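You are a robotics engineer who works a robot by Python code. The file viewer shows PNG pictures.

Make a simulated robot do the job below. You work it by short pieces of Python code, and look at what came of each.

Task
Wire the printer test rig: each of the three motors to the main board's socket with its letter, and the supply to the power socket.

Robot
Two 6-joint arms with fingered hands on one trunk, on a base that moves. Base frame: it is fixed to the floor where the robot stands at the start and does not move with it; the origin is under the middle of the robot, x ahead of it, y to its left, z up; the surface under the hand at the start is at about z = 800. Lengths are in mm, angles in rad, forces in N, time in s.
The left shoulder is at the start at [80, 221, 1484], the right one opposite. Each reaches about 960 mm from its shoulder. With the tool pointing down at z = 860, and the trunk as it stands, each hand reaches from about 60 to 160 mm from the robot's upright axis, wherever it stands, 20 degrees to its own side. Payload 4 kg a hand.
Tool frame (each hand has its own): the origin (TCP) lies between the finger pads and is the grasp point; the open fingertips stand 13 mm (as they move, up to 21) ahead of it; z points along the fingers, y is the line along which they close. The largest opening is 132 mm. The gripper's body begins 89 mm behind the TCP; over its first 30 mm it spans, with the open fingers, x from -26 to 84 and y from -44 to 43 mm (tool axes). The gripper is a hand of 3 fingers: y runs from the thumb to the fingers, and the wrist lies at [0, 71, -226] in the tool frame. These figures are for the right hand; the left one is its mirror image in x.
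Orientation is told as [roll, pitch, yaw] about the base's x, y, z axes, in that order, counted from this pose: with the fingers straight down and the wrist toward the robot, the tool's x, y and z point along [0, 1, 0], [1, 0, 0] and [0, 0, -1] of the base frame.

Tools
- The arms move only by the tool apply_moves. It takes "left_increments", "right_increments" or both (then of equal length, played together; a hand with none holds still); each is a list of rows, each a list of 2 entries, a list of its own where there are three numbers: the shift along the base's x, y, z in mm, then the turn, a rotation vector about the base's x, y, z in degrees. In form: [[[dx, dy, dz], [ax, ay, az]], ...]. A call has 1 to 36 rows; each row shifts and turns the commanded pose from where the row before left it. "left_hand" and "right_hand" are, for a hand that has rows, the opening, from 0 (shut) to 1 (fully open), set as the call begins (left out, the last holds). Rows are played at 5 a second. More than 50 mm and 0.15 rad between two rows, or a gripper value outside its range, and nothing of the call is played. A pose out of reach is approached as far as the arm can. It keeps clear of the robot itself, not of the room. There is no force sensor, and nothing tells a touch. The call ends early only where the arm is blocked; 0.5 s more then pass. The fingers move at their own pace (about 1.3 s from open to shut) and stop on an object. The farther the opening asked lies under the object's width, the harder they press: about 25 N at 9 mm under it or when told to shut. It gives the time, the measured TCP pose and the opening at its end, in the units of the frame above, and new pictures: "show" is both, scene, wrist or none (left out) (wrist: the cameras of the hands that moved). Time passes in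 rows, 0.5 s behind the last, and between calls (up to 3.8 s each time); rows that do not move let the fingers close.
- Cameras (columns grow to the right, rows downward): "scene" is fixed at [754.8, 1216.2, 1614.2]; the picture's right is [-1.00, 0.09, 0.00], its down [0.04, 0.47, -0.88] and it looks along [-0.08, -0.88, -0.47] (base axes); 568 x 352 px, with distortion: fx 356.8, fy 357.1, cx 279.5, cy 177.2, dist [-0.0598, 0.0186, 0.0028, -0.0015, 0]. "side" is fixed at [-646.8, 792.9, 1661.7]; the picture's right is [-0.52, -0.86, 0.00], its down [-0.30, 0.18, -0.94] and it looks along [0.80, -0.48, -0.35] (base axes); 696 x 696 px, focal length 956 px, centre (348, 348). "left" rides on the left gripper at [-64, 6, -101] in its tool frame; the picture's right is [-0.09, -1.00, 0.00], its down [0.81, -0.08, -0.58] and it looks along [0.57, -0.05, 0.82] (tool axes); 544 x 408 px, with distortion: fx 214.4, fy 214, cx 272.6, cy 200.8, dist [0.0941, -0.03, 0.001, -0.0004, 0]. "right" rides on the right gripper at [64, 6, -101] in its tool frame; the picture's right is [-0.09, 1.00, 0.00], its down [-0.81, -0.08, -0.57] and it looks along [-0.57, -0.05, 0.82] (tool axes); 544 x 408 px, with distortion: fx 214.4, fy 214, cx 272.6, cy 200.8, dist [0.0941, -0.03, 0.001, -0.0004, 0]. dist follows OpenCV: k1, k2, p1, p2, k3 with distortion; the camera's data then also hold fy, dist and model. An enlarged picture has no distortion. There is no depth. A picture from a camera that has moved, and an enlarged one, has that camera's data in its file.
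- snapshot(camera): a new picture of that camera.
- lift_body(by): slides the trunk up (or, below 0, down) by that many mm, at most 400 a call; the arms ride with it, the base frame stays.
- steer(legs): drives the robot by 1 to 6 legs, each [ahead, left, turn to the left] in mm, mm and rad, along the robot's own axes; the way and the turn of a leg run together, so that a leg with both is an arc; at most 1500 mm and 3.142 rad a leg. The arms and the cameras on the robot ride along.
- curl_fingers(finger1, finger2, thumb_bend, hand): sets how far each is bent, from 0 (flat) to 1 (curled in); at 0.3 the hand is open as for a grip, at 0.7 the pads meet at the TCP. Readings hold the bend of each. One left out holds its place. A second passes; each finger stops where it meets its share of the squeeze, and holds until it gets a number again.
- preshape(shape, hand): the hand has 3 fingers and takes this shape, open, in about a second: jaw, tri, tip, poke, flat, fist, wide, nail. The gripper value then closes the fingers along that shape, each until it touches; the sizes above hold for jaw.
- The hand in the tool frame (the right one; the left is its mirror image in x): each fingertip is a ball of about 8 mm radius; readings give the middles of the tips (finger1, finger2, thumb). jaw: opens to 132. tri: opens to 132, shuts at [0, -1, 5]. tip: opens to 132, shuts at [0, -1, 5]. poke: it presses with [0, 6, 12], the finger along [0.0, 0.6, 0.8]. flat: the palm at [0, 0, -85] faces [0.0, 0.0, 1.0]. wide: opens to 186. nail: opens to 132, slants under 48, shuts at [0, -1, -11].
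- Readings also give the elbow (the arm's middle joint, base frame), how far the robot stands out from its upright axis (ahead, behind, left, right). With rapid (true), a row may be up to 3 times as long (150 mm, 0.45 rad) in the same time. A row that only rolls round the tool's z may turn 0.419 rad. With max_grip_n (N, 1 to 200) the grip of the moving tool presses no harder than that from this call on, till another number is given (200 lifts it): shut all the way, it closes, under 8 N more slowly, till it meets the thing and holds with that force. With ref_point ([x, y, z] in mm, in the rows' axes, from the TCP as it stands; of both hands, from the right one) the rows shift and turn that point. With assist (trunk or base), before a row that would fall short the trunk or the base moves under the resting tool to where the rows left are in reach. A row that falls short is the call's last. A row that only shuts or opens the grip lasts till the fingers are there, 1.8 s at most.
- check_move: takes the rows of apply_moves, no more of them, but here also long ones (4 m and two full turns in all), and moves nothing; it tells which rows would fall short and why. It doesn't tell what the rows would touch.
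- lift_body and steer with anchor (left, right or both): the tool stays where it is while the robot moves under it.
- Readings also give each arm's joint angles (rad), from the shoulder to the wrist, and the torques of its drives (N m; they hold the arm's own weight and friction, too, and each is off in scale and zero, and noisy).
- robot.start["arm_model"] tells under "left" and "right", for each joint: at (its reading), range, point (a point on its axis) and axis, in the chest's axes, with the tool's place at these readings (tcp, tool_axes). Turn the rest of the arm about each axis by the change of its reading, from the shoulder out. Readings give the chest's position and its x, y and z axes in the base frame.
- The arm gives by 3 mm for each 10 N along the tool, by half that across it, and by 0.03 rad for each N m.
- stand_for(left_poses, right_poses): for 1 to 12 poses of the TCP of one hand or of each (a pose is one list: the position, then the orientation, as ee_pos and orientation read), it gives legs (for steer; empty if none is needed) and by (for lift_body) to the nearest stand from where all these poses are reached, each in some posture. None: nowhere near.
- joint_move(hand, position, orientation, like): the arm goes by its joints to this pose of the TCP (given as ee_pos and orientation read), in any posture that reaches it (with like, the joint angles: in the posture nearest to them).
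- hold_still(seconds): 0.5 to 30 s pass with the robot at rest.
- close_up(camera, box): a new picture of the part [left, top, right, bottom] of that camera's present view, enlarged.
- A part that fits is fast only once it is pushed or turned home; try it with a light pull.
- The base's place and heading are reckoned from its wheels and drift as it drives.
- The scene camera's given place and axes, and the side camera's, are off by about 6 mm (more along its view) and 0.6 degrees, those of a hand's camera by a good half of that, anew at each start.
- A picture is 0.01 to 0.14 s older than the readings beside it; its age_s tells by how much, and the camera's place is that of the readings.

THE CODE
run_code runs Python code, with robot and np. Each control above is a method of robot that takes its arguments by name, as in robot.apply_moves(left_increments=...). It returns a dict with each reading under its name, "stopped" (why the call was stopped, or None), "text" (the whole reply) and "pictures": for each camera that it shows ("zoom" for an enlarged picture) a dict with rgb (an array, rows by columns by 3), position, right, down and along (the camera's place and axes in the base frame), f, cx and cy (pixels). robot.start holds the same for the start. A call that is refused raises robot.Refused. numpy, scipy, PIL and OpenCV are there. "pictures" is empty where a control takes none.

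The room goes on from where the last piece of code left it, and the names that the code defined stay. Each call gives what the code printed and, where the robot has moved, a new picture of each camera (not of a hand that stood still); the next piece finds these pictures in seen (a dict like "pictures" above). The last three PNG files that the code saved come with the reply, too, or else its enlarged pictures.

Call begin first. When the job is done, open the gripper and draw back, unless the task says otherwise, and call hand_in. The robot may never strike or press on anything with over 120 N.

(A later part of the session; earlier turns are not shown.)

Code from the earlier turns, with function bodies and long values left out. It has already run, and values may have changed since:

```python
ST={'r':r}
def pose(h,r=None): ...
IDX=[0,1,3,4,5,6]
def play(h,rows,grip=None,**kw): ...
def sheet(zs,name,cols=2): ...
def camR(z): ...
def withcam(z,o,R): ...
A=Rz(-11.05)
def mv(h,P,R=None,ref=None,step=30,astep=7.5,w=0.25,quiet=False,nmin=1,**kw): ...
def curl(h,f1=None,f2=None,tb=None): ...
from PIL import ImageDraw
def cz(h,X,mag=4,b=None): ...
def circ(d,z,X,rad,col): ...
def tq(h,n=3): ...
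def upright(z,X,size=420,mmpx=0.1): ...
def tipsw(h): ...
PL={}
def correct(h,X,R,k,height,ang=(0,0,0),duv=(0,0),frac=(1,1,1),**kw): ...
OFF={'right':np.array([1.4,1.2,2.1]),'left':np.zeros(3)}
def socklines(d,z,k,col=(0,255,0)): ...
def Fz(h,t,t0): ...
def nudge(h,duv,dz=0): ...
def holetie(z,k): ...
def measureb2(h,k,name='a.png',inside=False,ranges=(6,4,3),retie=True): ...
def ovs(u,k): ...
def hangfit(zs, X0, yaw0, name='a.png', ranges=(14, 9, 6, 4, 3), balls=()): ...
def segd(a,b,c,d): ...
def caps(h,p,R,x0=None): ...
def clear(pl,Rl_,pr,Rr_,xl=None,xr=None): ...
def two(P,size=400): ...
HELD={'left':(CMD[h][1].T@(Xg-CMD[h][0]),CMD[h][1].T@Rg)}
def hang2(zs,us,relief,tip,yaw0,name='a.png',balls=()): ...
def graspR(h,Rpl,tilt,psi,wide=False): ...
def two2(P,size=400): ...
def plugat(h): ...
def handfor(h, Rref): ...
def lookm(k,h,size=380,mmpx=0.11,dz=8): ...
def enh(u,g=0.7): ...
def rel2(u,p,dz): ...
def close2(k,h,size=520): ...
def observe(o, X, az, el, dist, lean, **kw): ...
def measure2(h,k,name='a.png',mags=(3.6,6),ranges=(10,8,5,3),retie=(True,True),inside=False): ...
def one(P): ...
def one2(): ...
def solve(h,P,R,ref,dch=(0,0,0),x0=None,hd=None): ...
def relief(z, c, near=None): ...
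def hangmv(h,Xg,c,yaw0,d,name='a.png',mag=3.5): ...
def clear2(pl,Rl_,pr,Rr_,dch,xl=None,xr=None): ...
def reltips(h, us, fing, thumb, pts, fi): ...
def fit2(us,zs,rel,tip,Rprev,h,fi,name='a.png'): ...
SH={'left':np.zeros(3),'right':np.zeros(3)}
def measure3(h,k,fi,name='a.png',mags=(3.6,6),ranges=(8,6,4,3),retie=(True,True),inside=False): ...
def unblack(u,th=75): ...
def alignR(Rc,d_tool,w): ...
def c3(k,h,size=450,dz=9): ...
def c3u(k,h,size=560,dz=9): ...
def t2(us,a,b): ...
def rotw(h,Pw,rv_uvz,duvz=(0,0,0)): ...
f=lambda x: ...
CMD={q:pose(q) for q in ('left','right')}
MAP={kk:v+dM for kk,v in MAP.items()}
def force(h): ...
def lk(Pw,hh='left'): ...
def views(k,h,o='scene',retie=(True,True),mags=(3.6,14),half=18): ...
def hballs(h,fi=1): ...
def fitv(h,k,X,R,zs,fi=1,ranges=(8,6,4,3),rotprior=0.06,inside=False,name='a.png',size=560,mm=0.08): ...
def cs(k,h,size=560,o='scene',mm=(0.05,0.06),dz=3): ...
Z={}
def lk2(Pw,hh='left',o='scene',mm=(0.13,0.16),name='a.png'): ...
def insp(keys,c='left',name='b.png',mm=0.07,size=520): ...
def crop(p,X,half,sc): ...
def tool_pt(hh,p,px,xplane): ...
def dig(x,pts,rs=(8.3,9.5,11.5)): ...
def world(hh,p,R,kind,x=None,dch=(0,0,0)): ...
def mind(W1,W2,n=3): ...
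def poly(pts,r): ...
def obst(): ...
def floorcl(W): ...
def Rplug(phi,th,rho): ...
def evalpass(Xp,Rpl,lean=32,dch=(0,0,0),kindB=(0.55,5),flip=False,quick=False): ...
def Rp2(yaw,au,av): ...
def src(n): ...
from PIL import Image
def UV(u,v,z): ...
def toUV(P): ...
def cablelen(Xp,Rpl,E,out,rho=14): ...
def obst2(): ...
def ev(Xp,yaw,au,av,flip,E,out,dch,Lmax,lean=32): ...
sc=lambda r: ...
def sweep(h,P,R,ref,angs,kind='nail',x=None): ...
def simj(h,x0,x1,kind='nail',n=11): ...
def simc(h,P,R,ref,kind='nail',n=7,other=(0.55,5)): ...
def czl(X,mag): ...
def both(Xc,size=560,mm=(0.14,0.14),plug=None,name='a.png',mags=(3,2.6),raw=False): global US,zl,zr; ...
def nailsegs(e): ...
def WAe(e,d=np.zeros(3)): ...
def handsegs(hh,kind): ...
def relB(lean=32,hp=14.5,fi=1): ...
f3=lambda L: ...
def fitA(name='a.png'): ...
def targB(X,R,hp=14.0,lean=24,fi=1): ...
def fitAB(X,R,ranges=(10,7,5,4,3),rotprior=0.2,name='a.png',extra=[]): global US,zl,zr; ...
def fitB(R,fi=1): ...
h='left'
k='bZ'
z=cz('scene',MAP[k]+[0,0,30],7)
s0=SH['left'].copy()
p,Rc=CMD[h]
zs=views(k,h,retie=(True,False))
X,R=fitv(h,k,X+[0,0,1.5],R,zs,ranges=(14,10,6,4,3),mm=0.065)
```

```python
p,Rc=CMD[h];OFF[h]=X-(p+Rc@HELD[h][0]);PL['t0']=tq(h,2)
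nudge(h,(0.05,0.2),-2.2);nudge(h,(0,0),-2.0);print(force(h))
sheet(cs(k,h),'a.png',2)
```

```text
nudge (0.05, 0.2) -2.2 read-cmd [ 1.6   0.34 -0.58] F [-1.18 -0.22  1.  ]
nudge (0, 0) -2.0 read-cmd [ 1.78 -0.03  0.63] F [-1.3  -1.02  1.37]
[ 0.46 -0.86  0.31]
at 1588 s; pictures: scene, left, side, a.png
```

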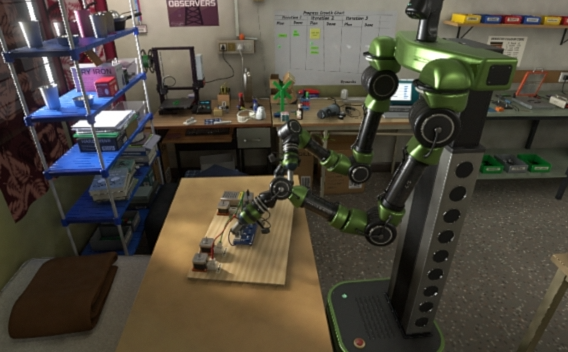

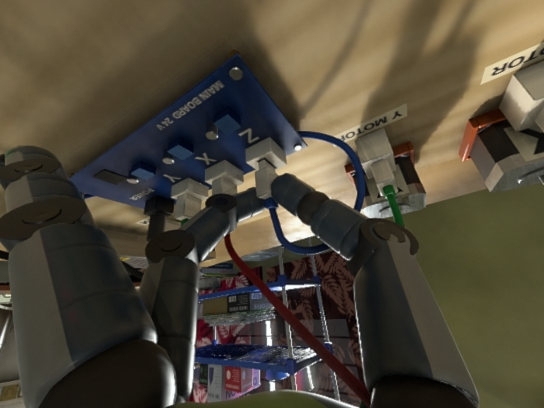

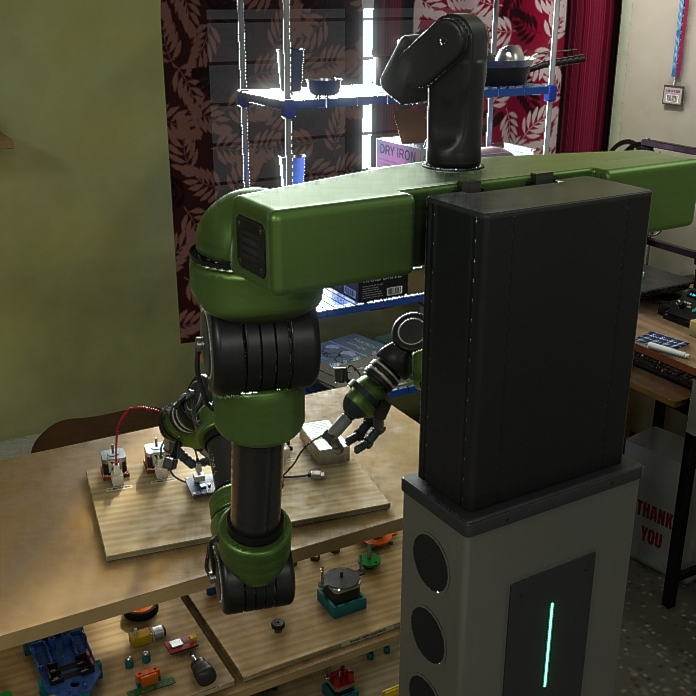

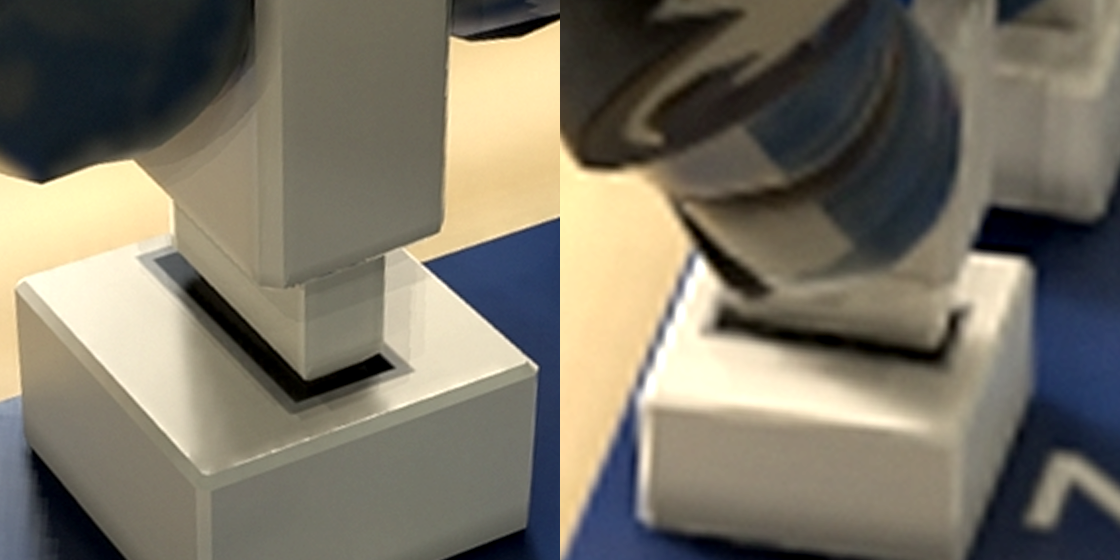

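```python
def pressdown(h,n,dz=-1.3,lim=9,duv=(0,0)):
    for i in range(n):
        nudge(h,duv,dz);F=A.T@Fz(h,np.array(ST['r'][h+'_joint torques'])[IDX],PL['t0'])
        if F[2]>lim:break
pressdown(h,4,lim=7);print(force(h),ST['r']['left_fingertips'])
sheet(cs(k,h),'a.png',2)
```

```text
nudge (0, 0) -1.3 read-cmd [ 0.5  -1.81  0.13] F [-0.83 -0.51  2.34]
nudge (0, 0) -1.3 read-cmd [ 0.4  -1.83  1.13] F [-1.23 -0.74  3.31]
nudge (0, 0) -1.3 read-cmd [ 1.01 -0.79  2.13] F [-1.08 -0.28  5.23]
nudge (0, 0) -1.3 read-cmd [ 1.32 -0.72  3.25] F [-0.96 -0.49  5.5 ]
[ 1.15 -0.11  5.14] [[-12.9, 103.6, -12.7], [11.7, 10.9, 5.2], [-0.8, -5.1, 2.2]]
at 1591 s; pictures: scene, side, a.png
```

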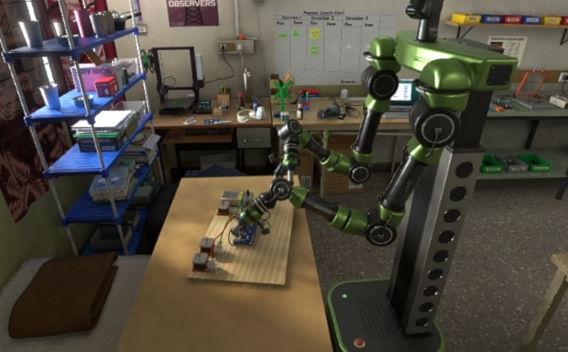

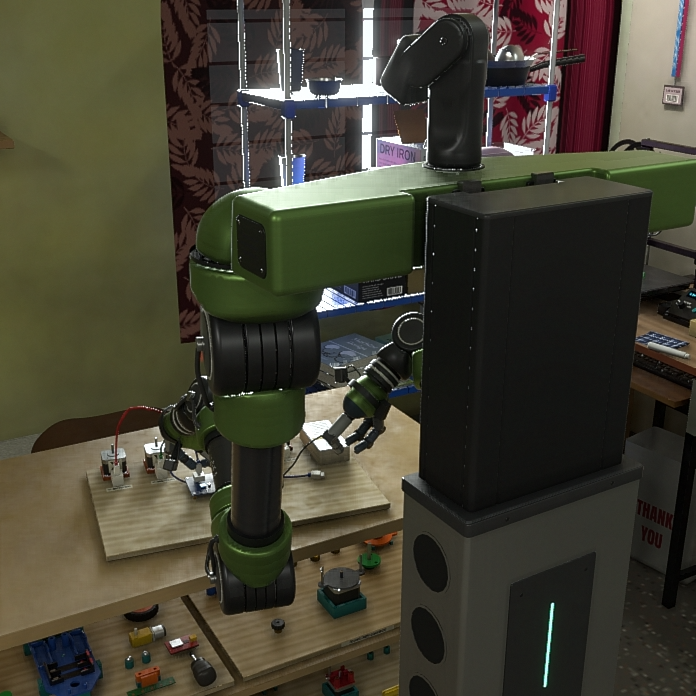

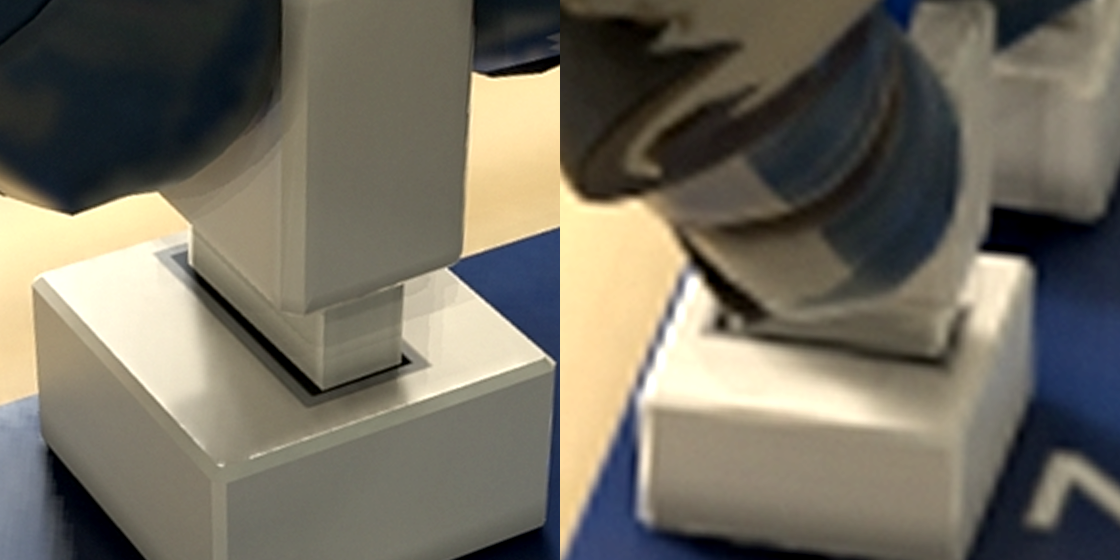

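```python
pressdown(h,3,dz=-1.2,lim=10);print(force(h),ST['r']['left_fingertips'])
sheet(cs(k,h),'a.png',2)
```

```text
nudge (0, 0) -1.2 read-cmd [ 1.3  -0.63  4.26] F [ 0.01 -0.82  7.58]
nudge (0, 0) -1.2 read-cmd [ 0.61 -1.78  5.36] F [ 0.96 -0.6   8.3 ]
nudge (0, 0) -1.2 read-cmd [ 0.98 -1.1   4.96] F [ 0.06 -0.29  8.48]
[ 0.65 -0.26  8.33] [[-12.9, 103.6, -12.7], [11.7, 10.9, 5.2], [-0.8, -5.1, 2.2]]
at 1593 s; pictures: scene, side, a.png
```

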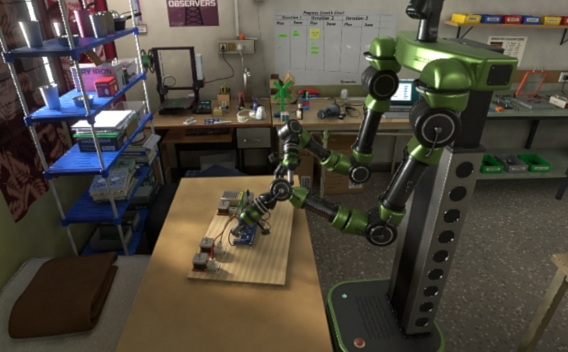

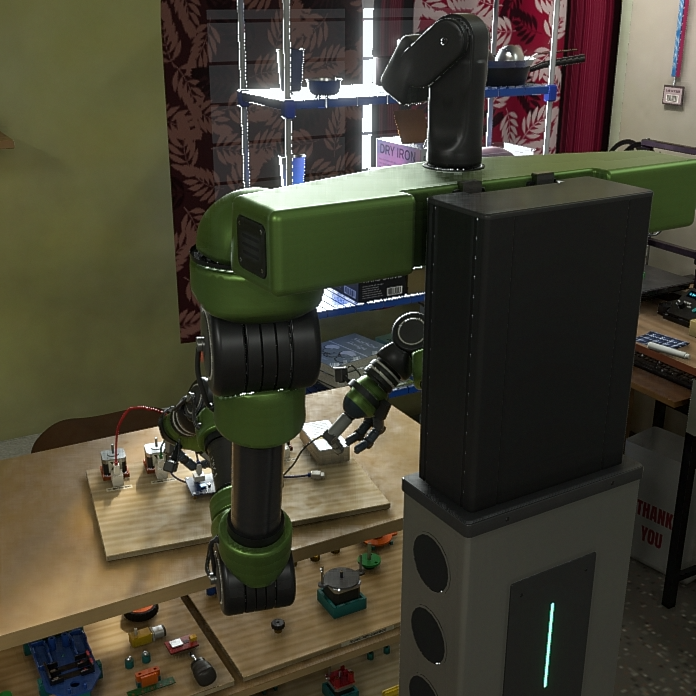

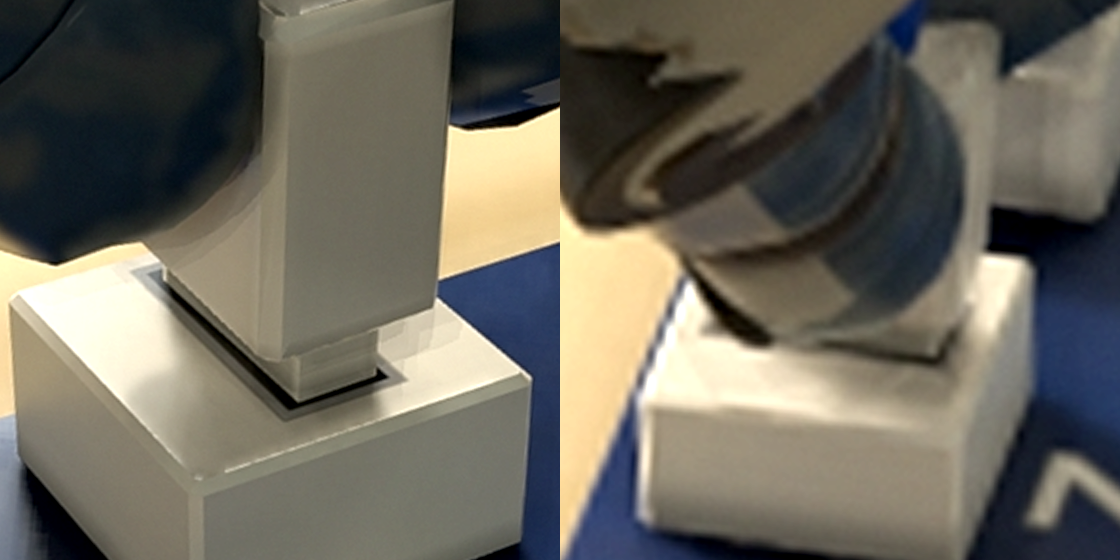

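```python
pressdown(h,4,dz=-1.2,lim=12);print(force(h),ST['r']['left_fingertips'])
sheet(cs(k,h),'a.png',2)
```

```text
nudge (0, 0) -1.2 read-cmd [-0.41 -2.29  2.95] F [-1.64 -5.16  5.95]
nudge (0, 0) -1.2 read-cmd [ 1.33 -2.47  1.54] F [ 3.59 -3.77  4.32]
nudge (0, 0) -1.2 read-cmd [ 0.64 -0.97  3.56] F [ 1.94 -2.54  6.99]
nudge (0, 0) -1.2 read-cmd [ 0.65 -0.96  4.47] F [ 3.48 -1.93  7.49]
[ 3.67 -1.55  7.87] [[-12.9, 103.6, -12.7], [11.2, 9.0, 3.2], [0.3, -8.1, 3.4]]
at 1596 s; pictures: scene, left, side, a.png
```

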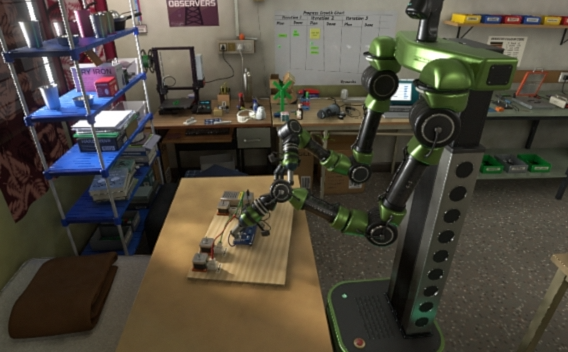

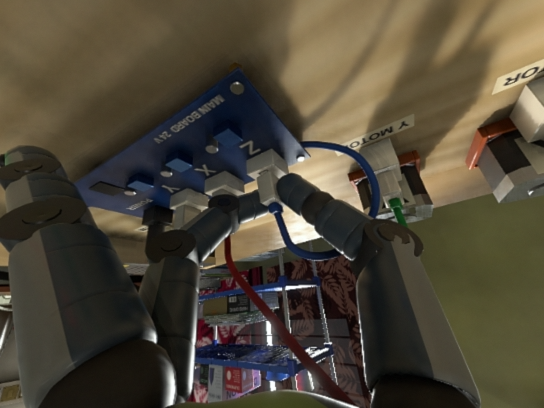

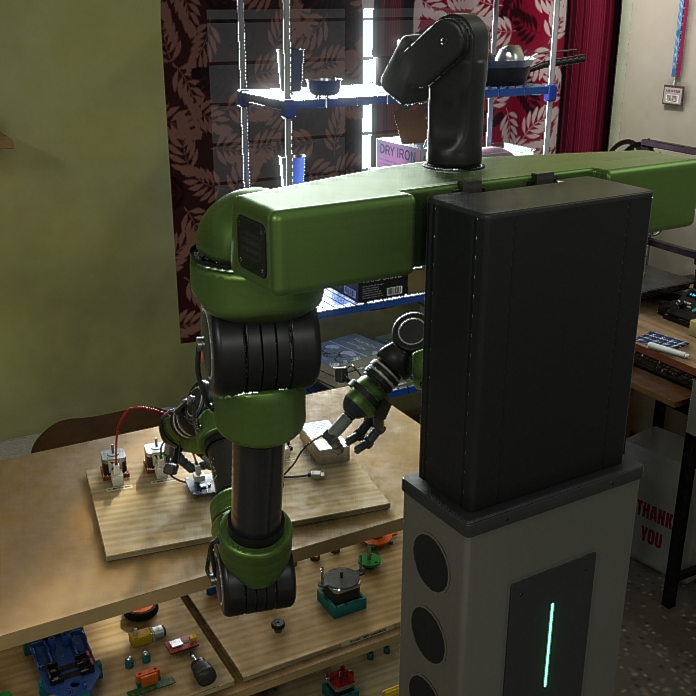

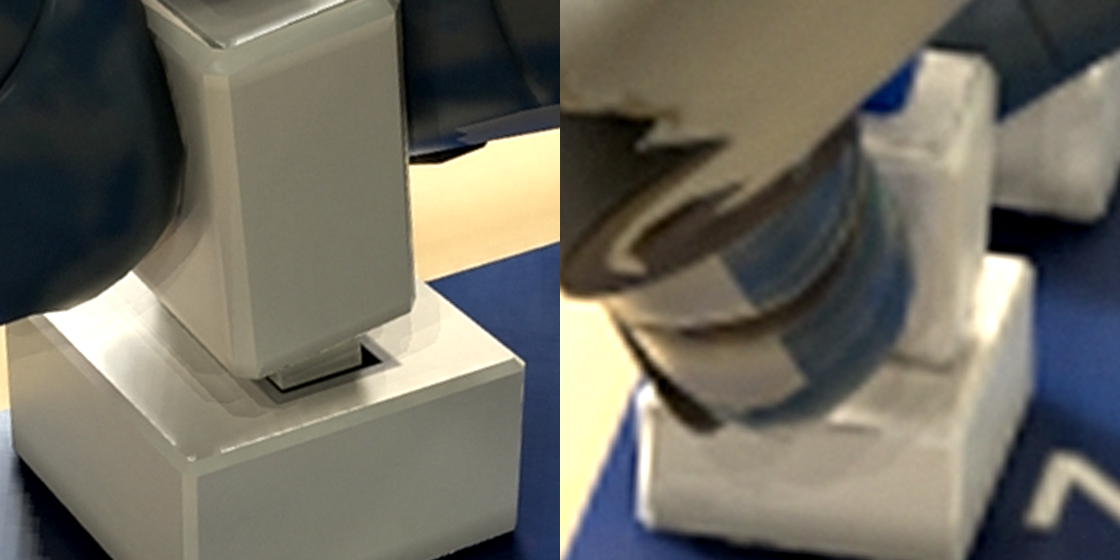

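```python
zs=views(k,h,retie=(False,False),mags=(3.2,12))
us=[upright(z,MAP[k]+[0,0,10],560,0.09) for z in zs];ims=[]
for u in us:
    im=Image.fromarray(enh(u,0.85) if not isinstance(enh(u,0.85),dict) else enh(u,0.85)['rgb']);d=ImageDraw.Draw(im);socklines(d,u,k)
    for t in tipsw(h)[1:]: circ(d,u,t+OFF[h]+pose(h)[0]-CMD[h][0],8,(255,255,0))
    ims.append(np.array(im))
sheet(ims,'a.png',2);print([A.T@(t+OFF[h]+pose(h)[0]-CMD[h][0]-MAP[k]) for t in tipsw(h)])
```

```text
[array([-80.06, -67.23,   3.04]), array([-0.75, -9.16, 13.98]), array([ 2.33, 10.63, 10.76])]
at 1596 s; pictures: a.png
```

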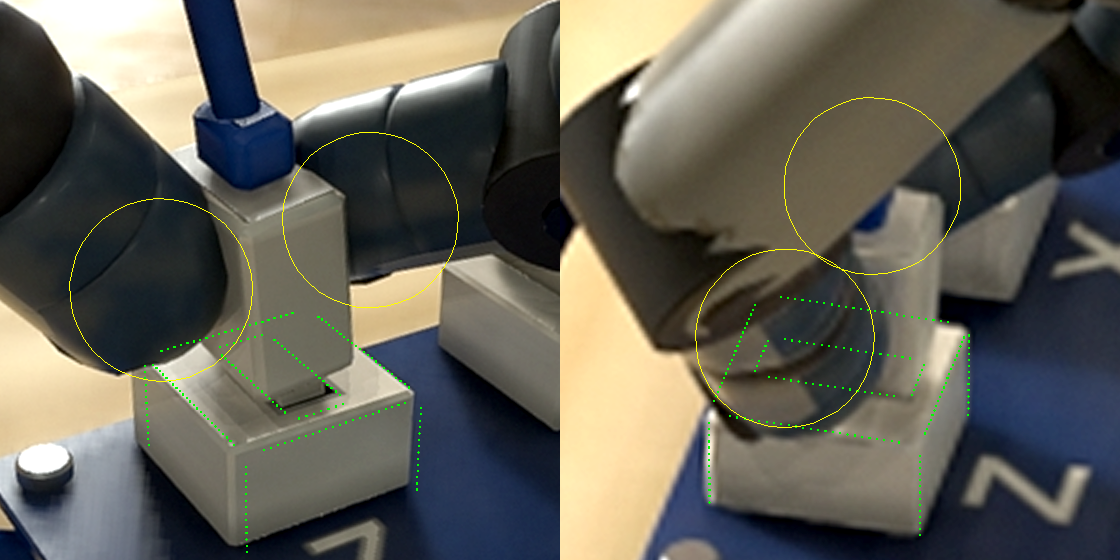

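```python
nudge(h,(0.7,-0.8),0);print(force(h))
pressdown(h,2,dz=-1.1,lim=12);print(force(h),ST['r']['left_fingertips'])
sheet(cs(k,h,mm=(0.06,0.07),dz=6),'a.png',2)
```

```text
nudge (0.7, -0.8) 0 read-cmd [ 0.52 -0.96  3.57] F [ 1.99 -0.85  8.87]
[ 2.84 -0.69  8.48]
nudge (0, 0) -1.1 read-cmd [ 0.76 -1.12  4.47] F [ 3.03 -0.65  7.98]
nudge (0, 0) -1.1 read-cmd [ 1.21 -0.83  6.47] F [ 2.02 -1.4   9.12]
[ 3.12 -0.99  8.23] [[-12.9, 103.6, -12.7], [11.8, 10.0, 2.4], [-0.1, -7.5, 2.2]]
at 1600 s; pictures: scene, side, a.png
```

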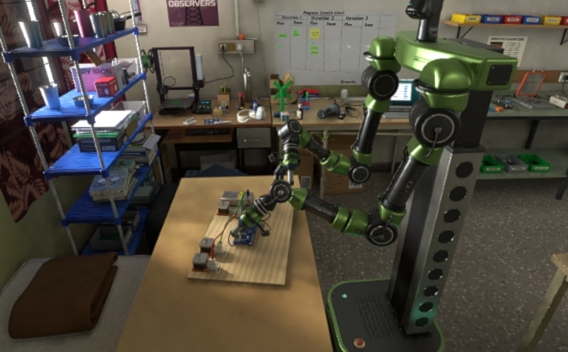

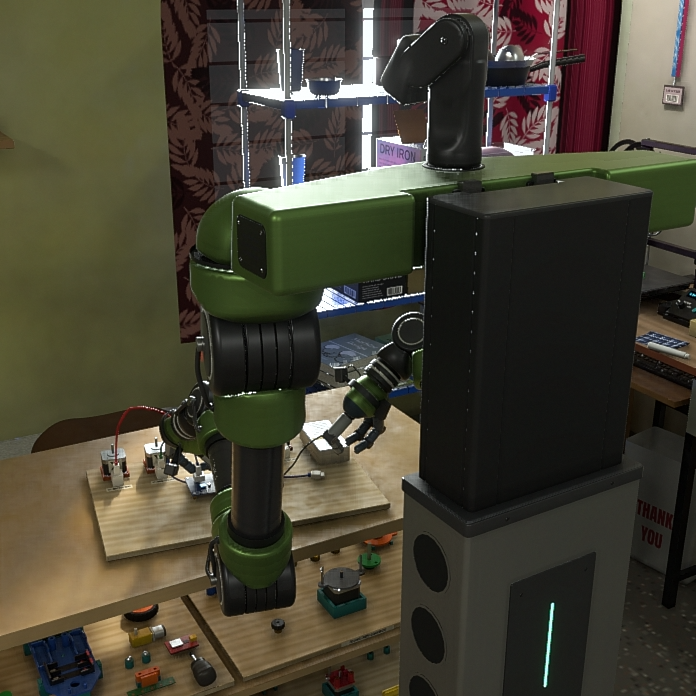

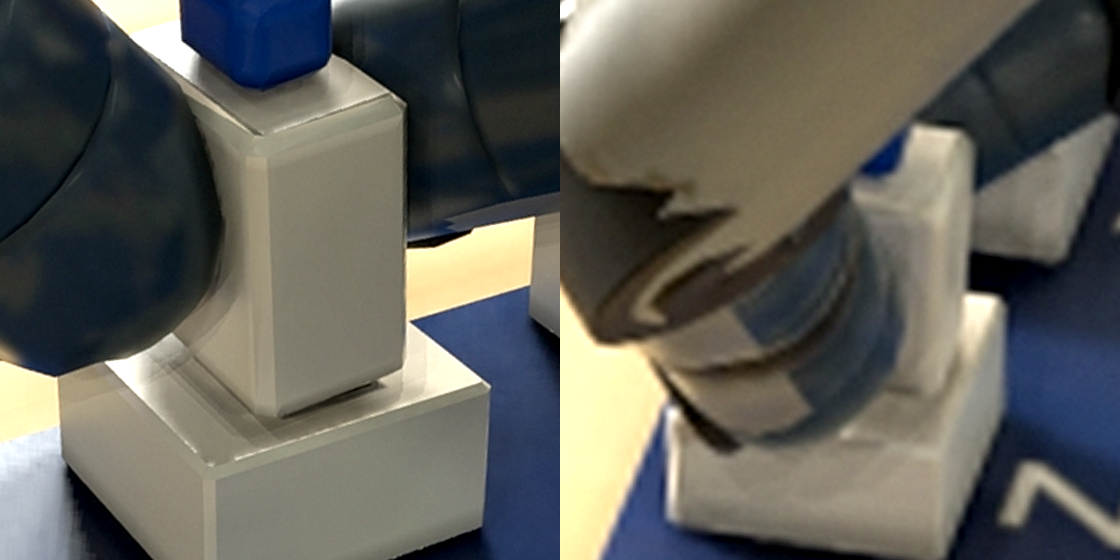

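```python
pressdown(h,3,dz=-1.1,lim=12.5,duv=(0.3,-0.25));print(force(h),ST['r']['left_fingertips'])
sheet(cs(k,h,mm=(0.06,0.07),dz=6),'a.png',2)
```

```text
nudge (0.3, -0.25) -1.1 read-cmd [ 1.69 -1.44  5.9 ] F [ 3.18 -0.42  8.59]
nudge (0.3, -0.25) -1.1 read-cmd [ 1.61 -1.25  6.8 ] F [ 2.3  -0.46  9.85]
nudge (0.3, -0.25) -1.1 read-cmd [ 1.93 -1.09  6.18] F [ 3.62  0.07 11.23]
[ 4.76  0.49 11.51] [[-12.9, 103.6, -12.7], [11.5, 10.3, 4.2], [0.8, -7.3, 1.5]]
at 1602 s; pictures: scene, side, a.png
```

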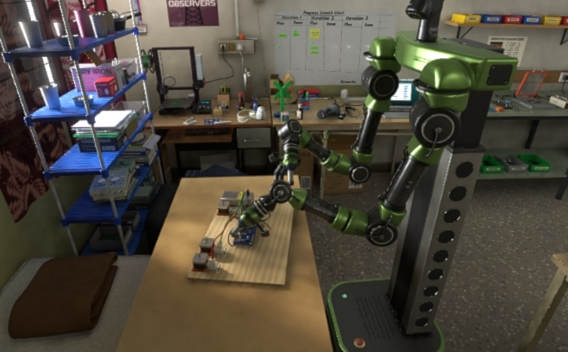

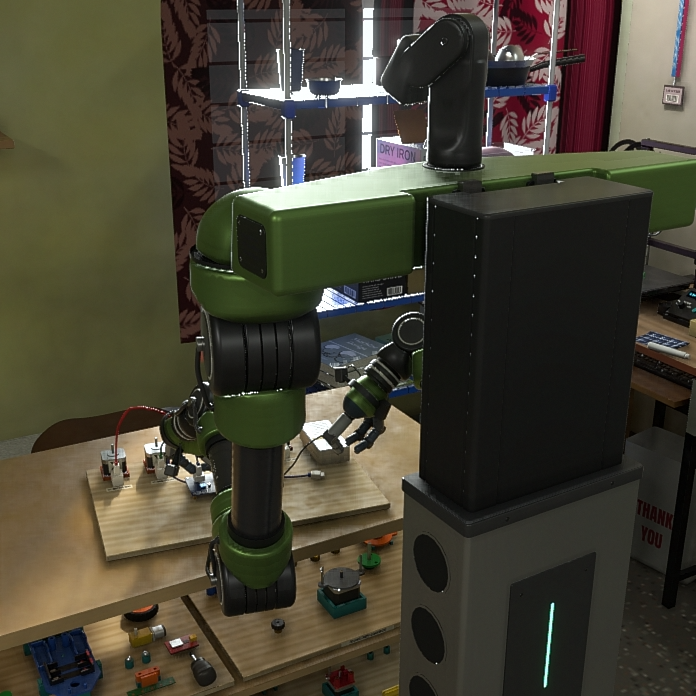

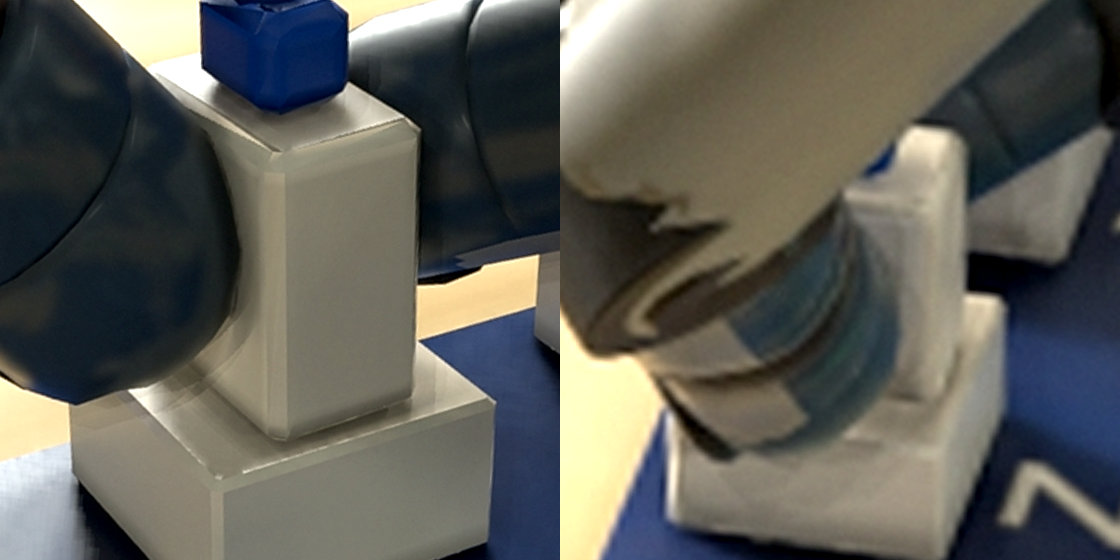

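```python
pressdown(h,2,dz=-1.0,lim=13);print(force(h))
for i in range(6):
    nudge(h,(0.1,-0.05),1.5)
    F=A.T@Fz(h,np.array(ST['r'][h+'_joint torques'])[IDX],PL['t0'])
    if F[2]<2.5:break
print(force(h),ST['r']['left_fingertips'])
sheet(cs(k,h,mm=(0.06,0.07),dz=6),'a.png',2)
```

```text
nudge (0, 0) -1.0 read-cmd [ 0.3  -2.13  6.08] F [-0.52 -4.08  9.68]
nudge (0, 0) -1.0 read-cmd [ 0.22 -3.26  7.18] F [-1.91 -2.33 11.52]
[-0.86 -2.76 11.82]
nudge (0.1, -0.05) 1.5 read-cmd [ 0.01 -3.24  5.66] F [-0.42 -2.28  9.83]
nudge (0.1, -0.05) 1.5 read-cmd [ 0.01 -3.16  4.25] F [-0.23 -2.12  7.61]
nudge (0.1, -0.05) 1.5 read-cmd [-0.09 -3.11  2.94] F [-0.38 -2.27  5.84]
nudge (0.1, -0.05) 1.5 read-cmd [-0.25 -1.75  1.53] F [-0.6  -2.16  2.71]
nudge (0.1, -0.05) 1.5 read-cmd [-0.45 -1.72  0.31] F [ 0.45 -2.14  0.19]
[-1.15 -2.41  0.81] [[-12.9, 103.6, -12.7], [11.5, 7.6, 2.8], [0.2, -10.8, 5.3]]
at 1607 s; pictures: scene, left, side, a.png
```

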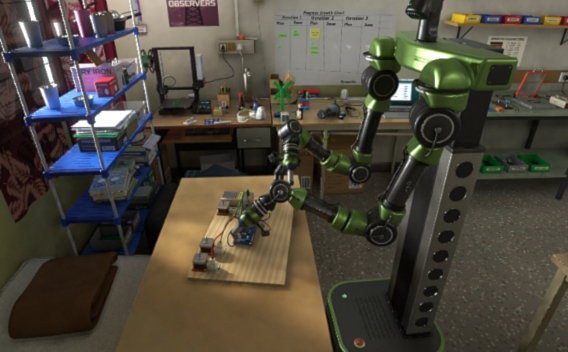

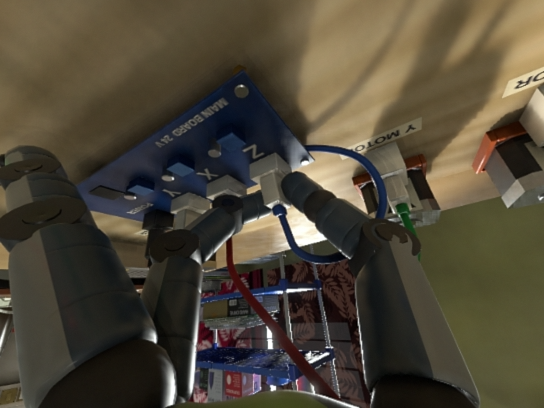

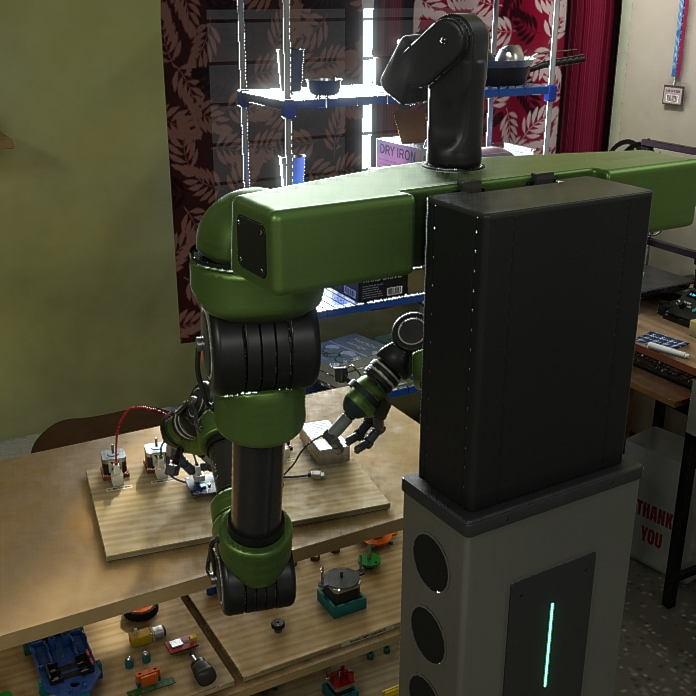

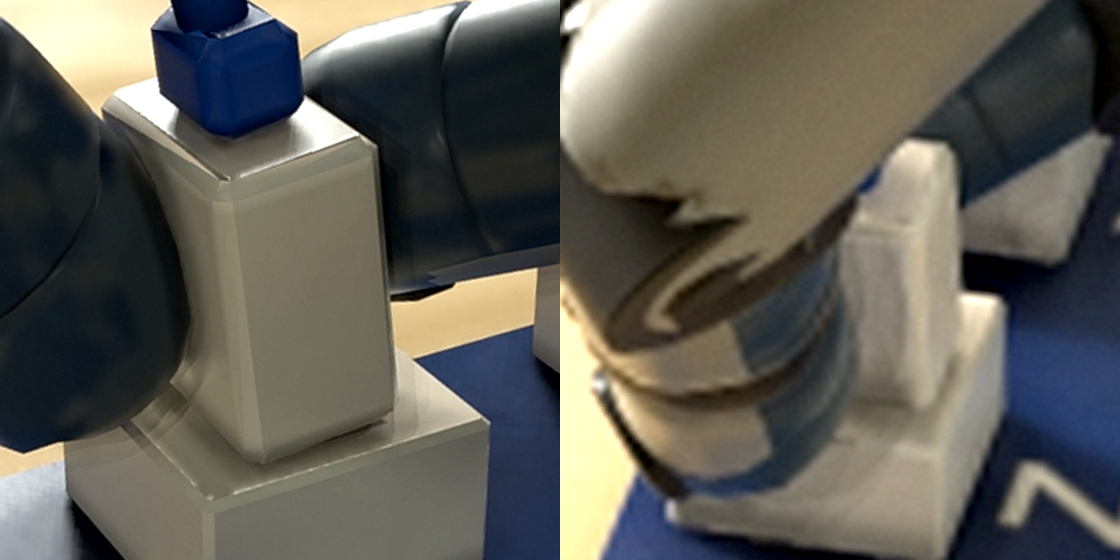

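```python
curl('left',0.0,0.655,0.655)
r=play('left',[[[0,0,0],[0,0,0]]]*2);print(force(h))
sheet(cs(k,h,mm=(0.06,0.07),dz=6),'a.png',2)
```

```text
left tips [[-12.9, 103.6, -12.7], [11.5, 16.1, 5.6], [0.4, -17.8, 5.2]] [0.0, 0.65, 0.65]
[ 0.11 -0.16  0.12]
at 1610 s; pictures: scene, left, side, a.png
```

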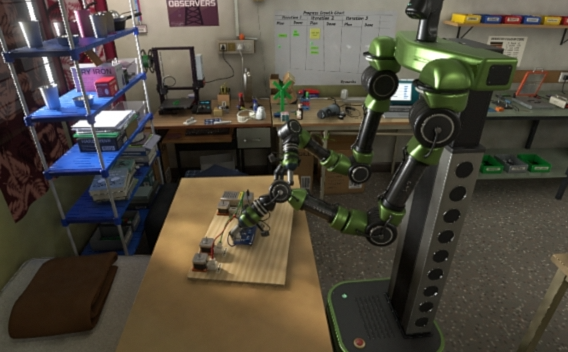

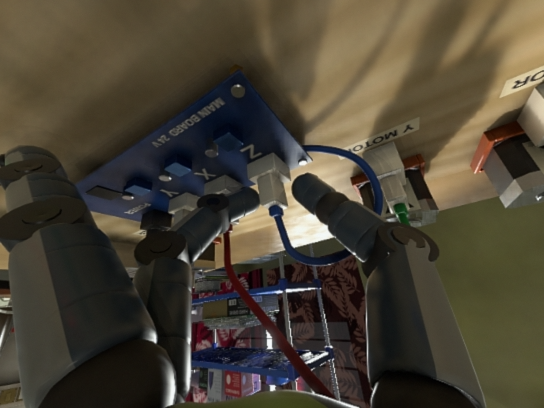

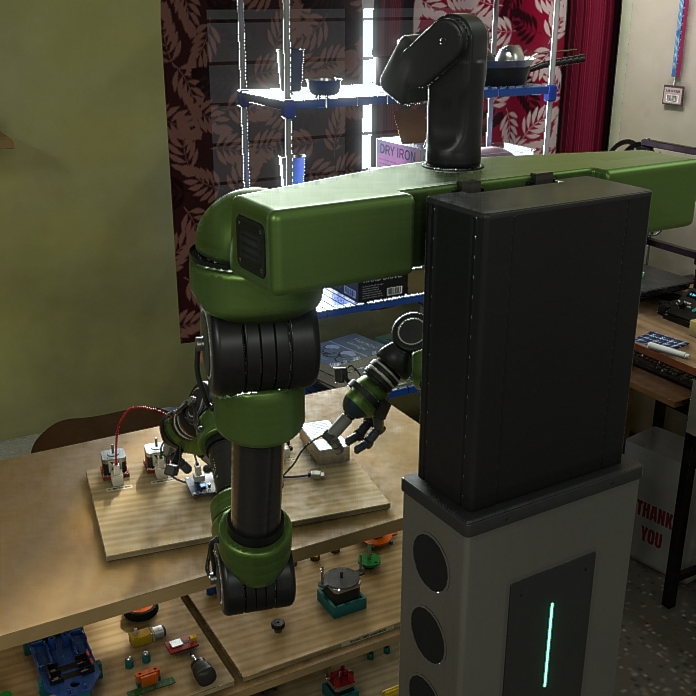

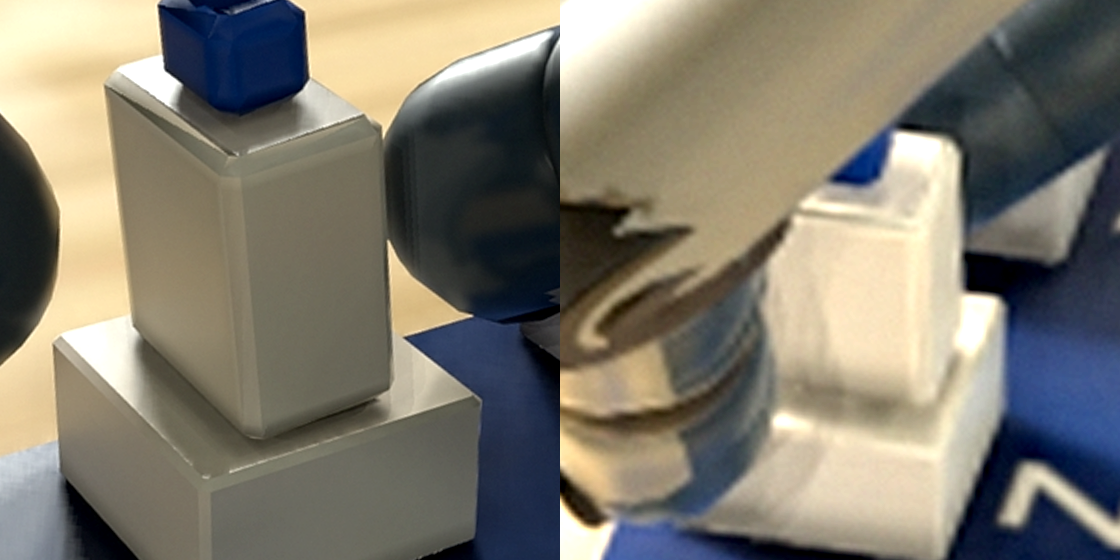

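```python
p,Rc=CMD[h];mv(h,p+A@[-25,0,22],Rc,ref=np.zeros(3),step=6)
p,Rc=CMD[h];mv(h,p+A@[-60,10,30],Rc,ref=np.zeros(3),step=15)
curl('left',0.3,0.62,0.63)
def inspS(keys,name='a.png',mm=0.08,size=400,dz=8,cols=None):
    out=[]
    for kk in keys:
        z=cz('scene',MAP[kk]+[0,0,dz]-SH['scene'],20);z=withcam(z,z['position']+SH['scene'],camR(z));Z[kk+'s']=z;out.append(enh(upright(z,MAP[kk]+[0,0,dz],size,mm),0.9))
    sheet(out,name,cols or len(keys))
inspS(['mX','mY','bZ','bX','bY','bP'],cols=3,mm=0.1)
insp(['bZ','bX','bY'],'left','b.png',size=460,mm=0.08)
```

```text
left pinch [785.09 218.39 863.55] read-cmd [0.08 0.28 0.73] q [-0.281, 0.113, 0.0, 1.934, -0.475, -1.196, -1.988]
left pinch [728.24 239.54 893.48] read-cmd [ 0.29 -1.13 -0.25] q [-0.269, -0.005, 0.0, 2.169, -0.447, -1.295, -2.053]
left tips [[-12.2, 78.0, 4.0], [12.8, 21.4, 5.1], [0.1, -20.9, 4.5]] [0.26, 0.62, 0.63]
at 1614 s; pictures: scene, left, side, a.png, b.png
```

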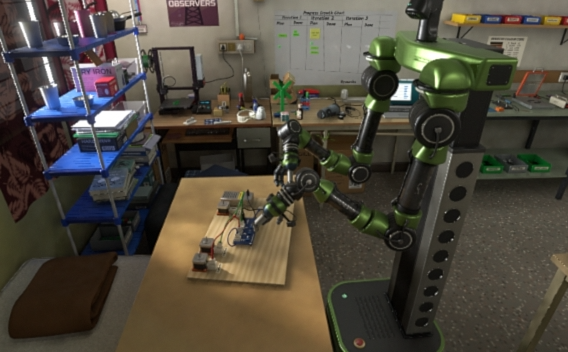

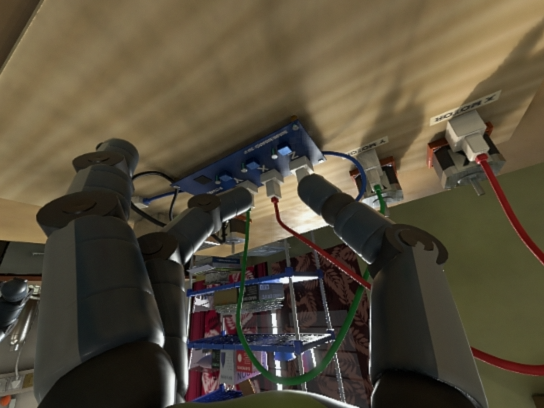

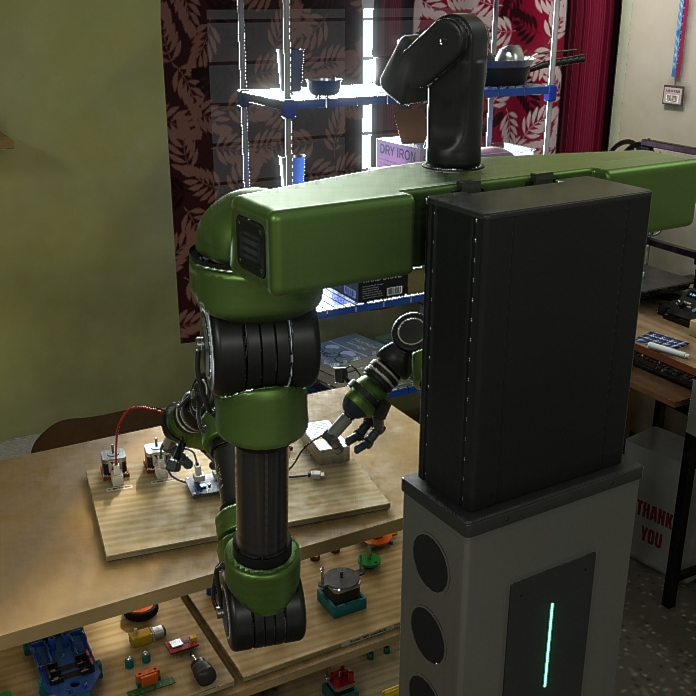

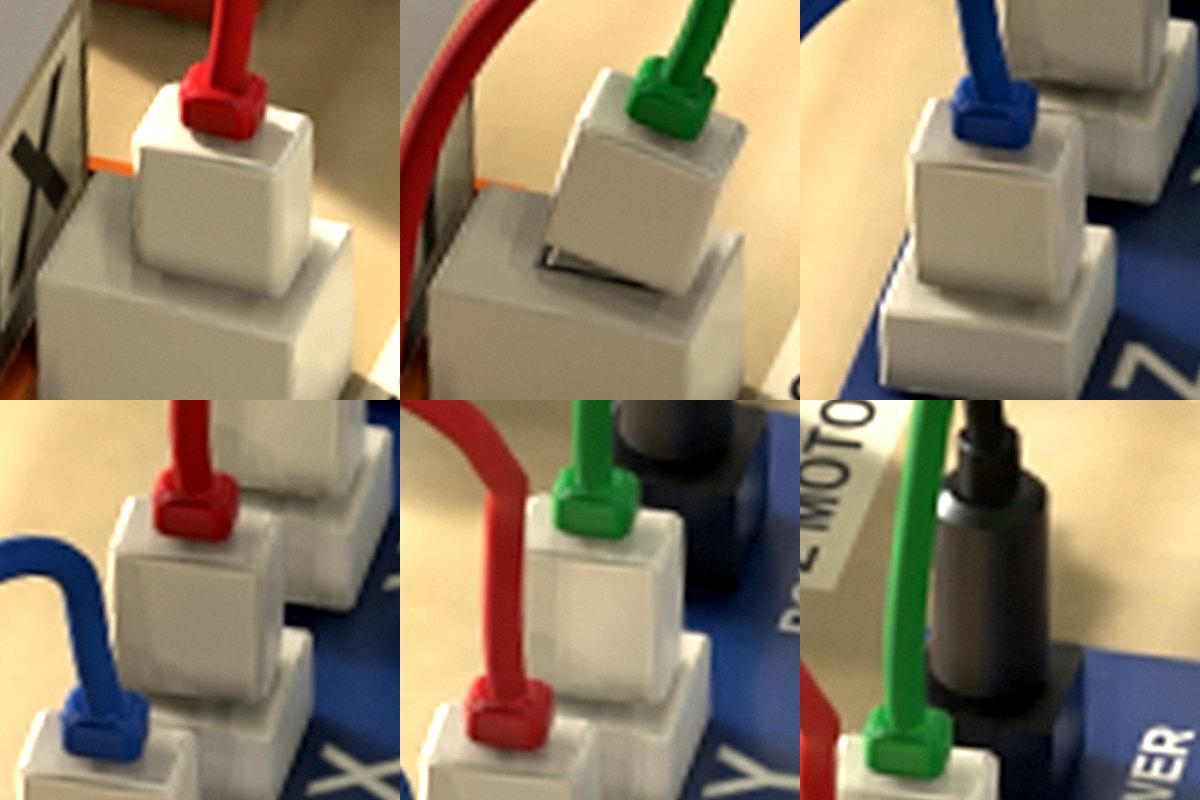

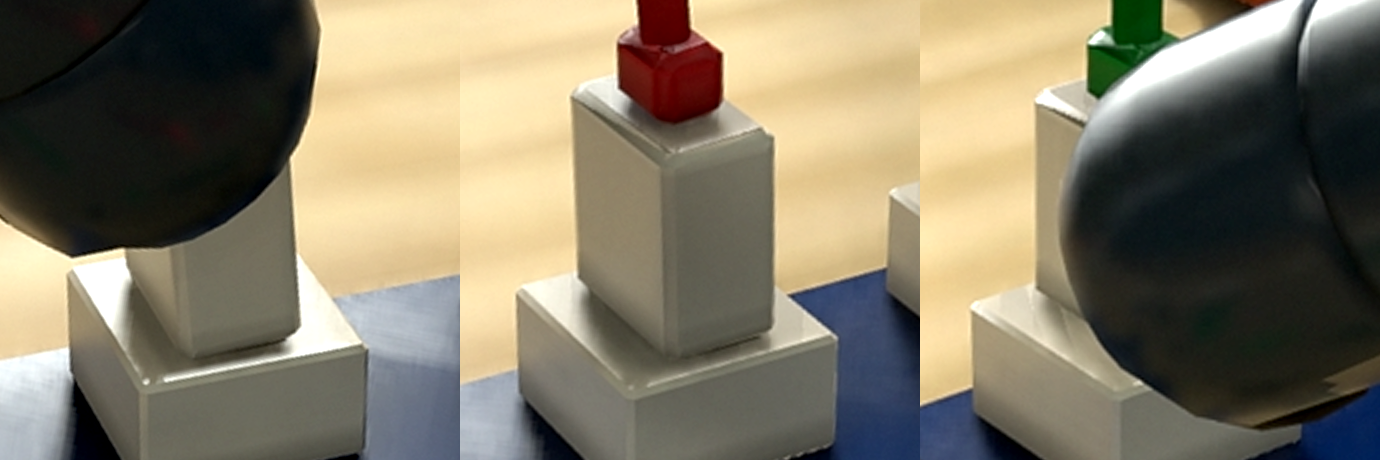

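```python
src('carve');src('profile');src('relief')
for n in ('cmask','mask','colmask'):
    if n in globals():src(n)
P_,R_=observe('left',UV(60,110,880),150,25,260,50)
simc('left',P_,R_,np.zeros(3),kind=(0.3,10,1),n=6,other='nail')
```

```text
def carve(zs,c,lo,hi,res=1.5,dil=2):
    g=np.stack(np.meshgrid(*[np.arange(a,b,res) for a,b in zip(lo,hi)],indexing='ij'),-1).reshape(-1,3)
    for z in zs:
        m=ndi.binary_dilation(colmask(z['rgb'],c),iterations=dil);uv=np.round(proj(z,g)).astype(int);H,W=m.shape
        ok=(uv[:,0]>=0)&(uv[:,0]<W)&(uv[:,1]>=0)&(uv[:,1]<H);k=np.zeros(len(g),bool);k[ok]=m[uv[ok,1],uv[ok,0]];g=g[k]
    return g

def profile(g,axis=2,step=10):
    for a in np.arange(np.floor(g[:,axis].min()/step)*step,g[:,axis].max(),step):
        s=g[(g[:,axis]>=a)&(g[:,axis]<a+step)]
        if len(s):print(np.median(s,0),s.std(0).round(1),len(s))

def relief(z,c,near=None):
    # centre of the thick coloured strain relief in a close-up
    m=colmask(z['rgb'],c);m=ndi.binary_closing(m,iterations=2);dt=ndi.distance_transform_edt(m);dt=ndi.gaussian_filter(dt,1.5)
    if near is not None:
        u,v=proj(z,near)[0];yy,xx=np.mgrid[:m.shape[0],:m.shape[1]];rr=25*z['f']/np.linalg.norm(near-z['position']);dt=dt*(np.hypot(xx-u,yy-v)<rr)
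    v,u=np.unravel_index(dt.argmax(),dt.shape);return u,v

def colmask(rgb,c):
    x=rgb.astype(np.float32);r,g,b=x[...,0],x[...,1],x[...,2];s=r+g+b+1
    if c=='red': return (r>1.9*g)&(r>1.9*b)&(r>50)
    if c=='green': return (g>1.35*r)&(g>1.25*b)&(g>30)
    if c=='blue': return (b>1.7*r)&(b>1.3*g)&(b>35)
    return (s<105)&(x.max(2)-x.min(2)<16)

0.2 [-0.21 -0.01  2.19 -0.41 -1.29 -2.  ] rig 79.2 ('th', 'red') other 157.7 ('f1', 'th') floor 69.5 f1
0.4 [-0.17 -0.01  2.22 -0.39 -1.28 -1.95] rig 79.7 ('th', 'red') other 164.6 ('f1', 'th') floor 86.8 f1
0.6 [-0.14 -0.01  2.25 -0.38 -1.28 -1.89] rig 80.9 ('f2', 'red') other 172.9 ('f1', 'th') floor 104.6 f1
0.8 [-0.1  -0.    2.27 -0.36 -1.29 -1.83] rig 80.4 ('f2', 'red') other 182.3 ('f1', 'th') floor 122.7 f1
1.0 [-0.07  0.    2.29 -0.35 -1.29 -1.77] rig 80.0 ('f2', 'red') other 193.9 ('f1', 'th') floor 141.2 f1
at 1614 s; pictures: none, as the robot has not moved
```

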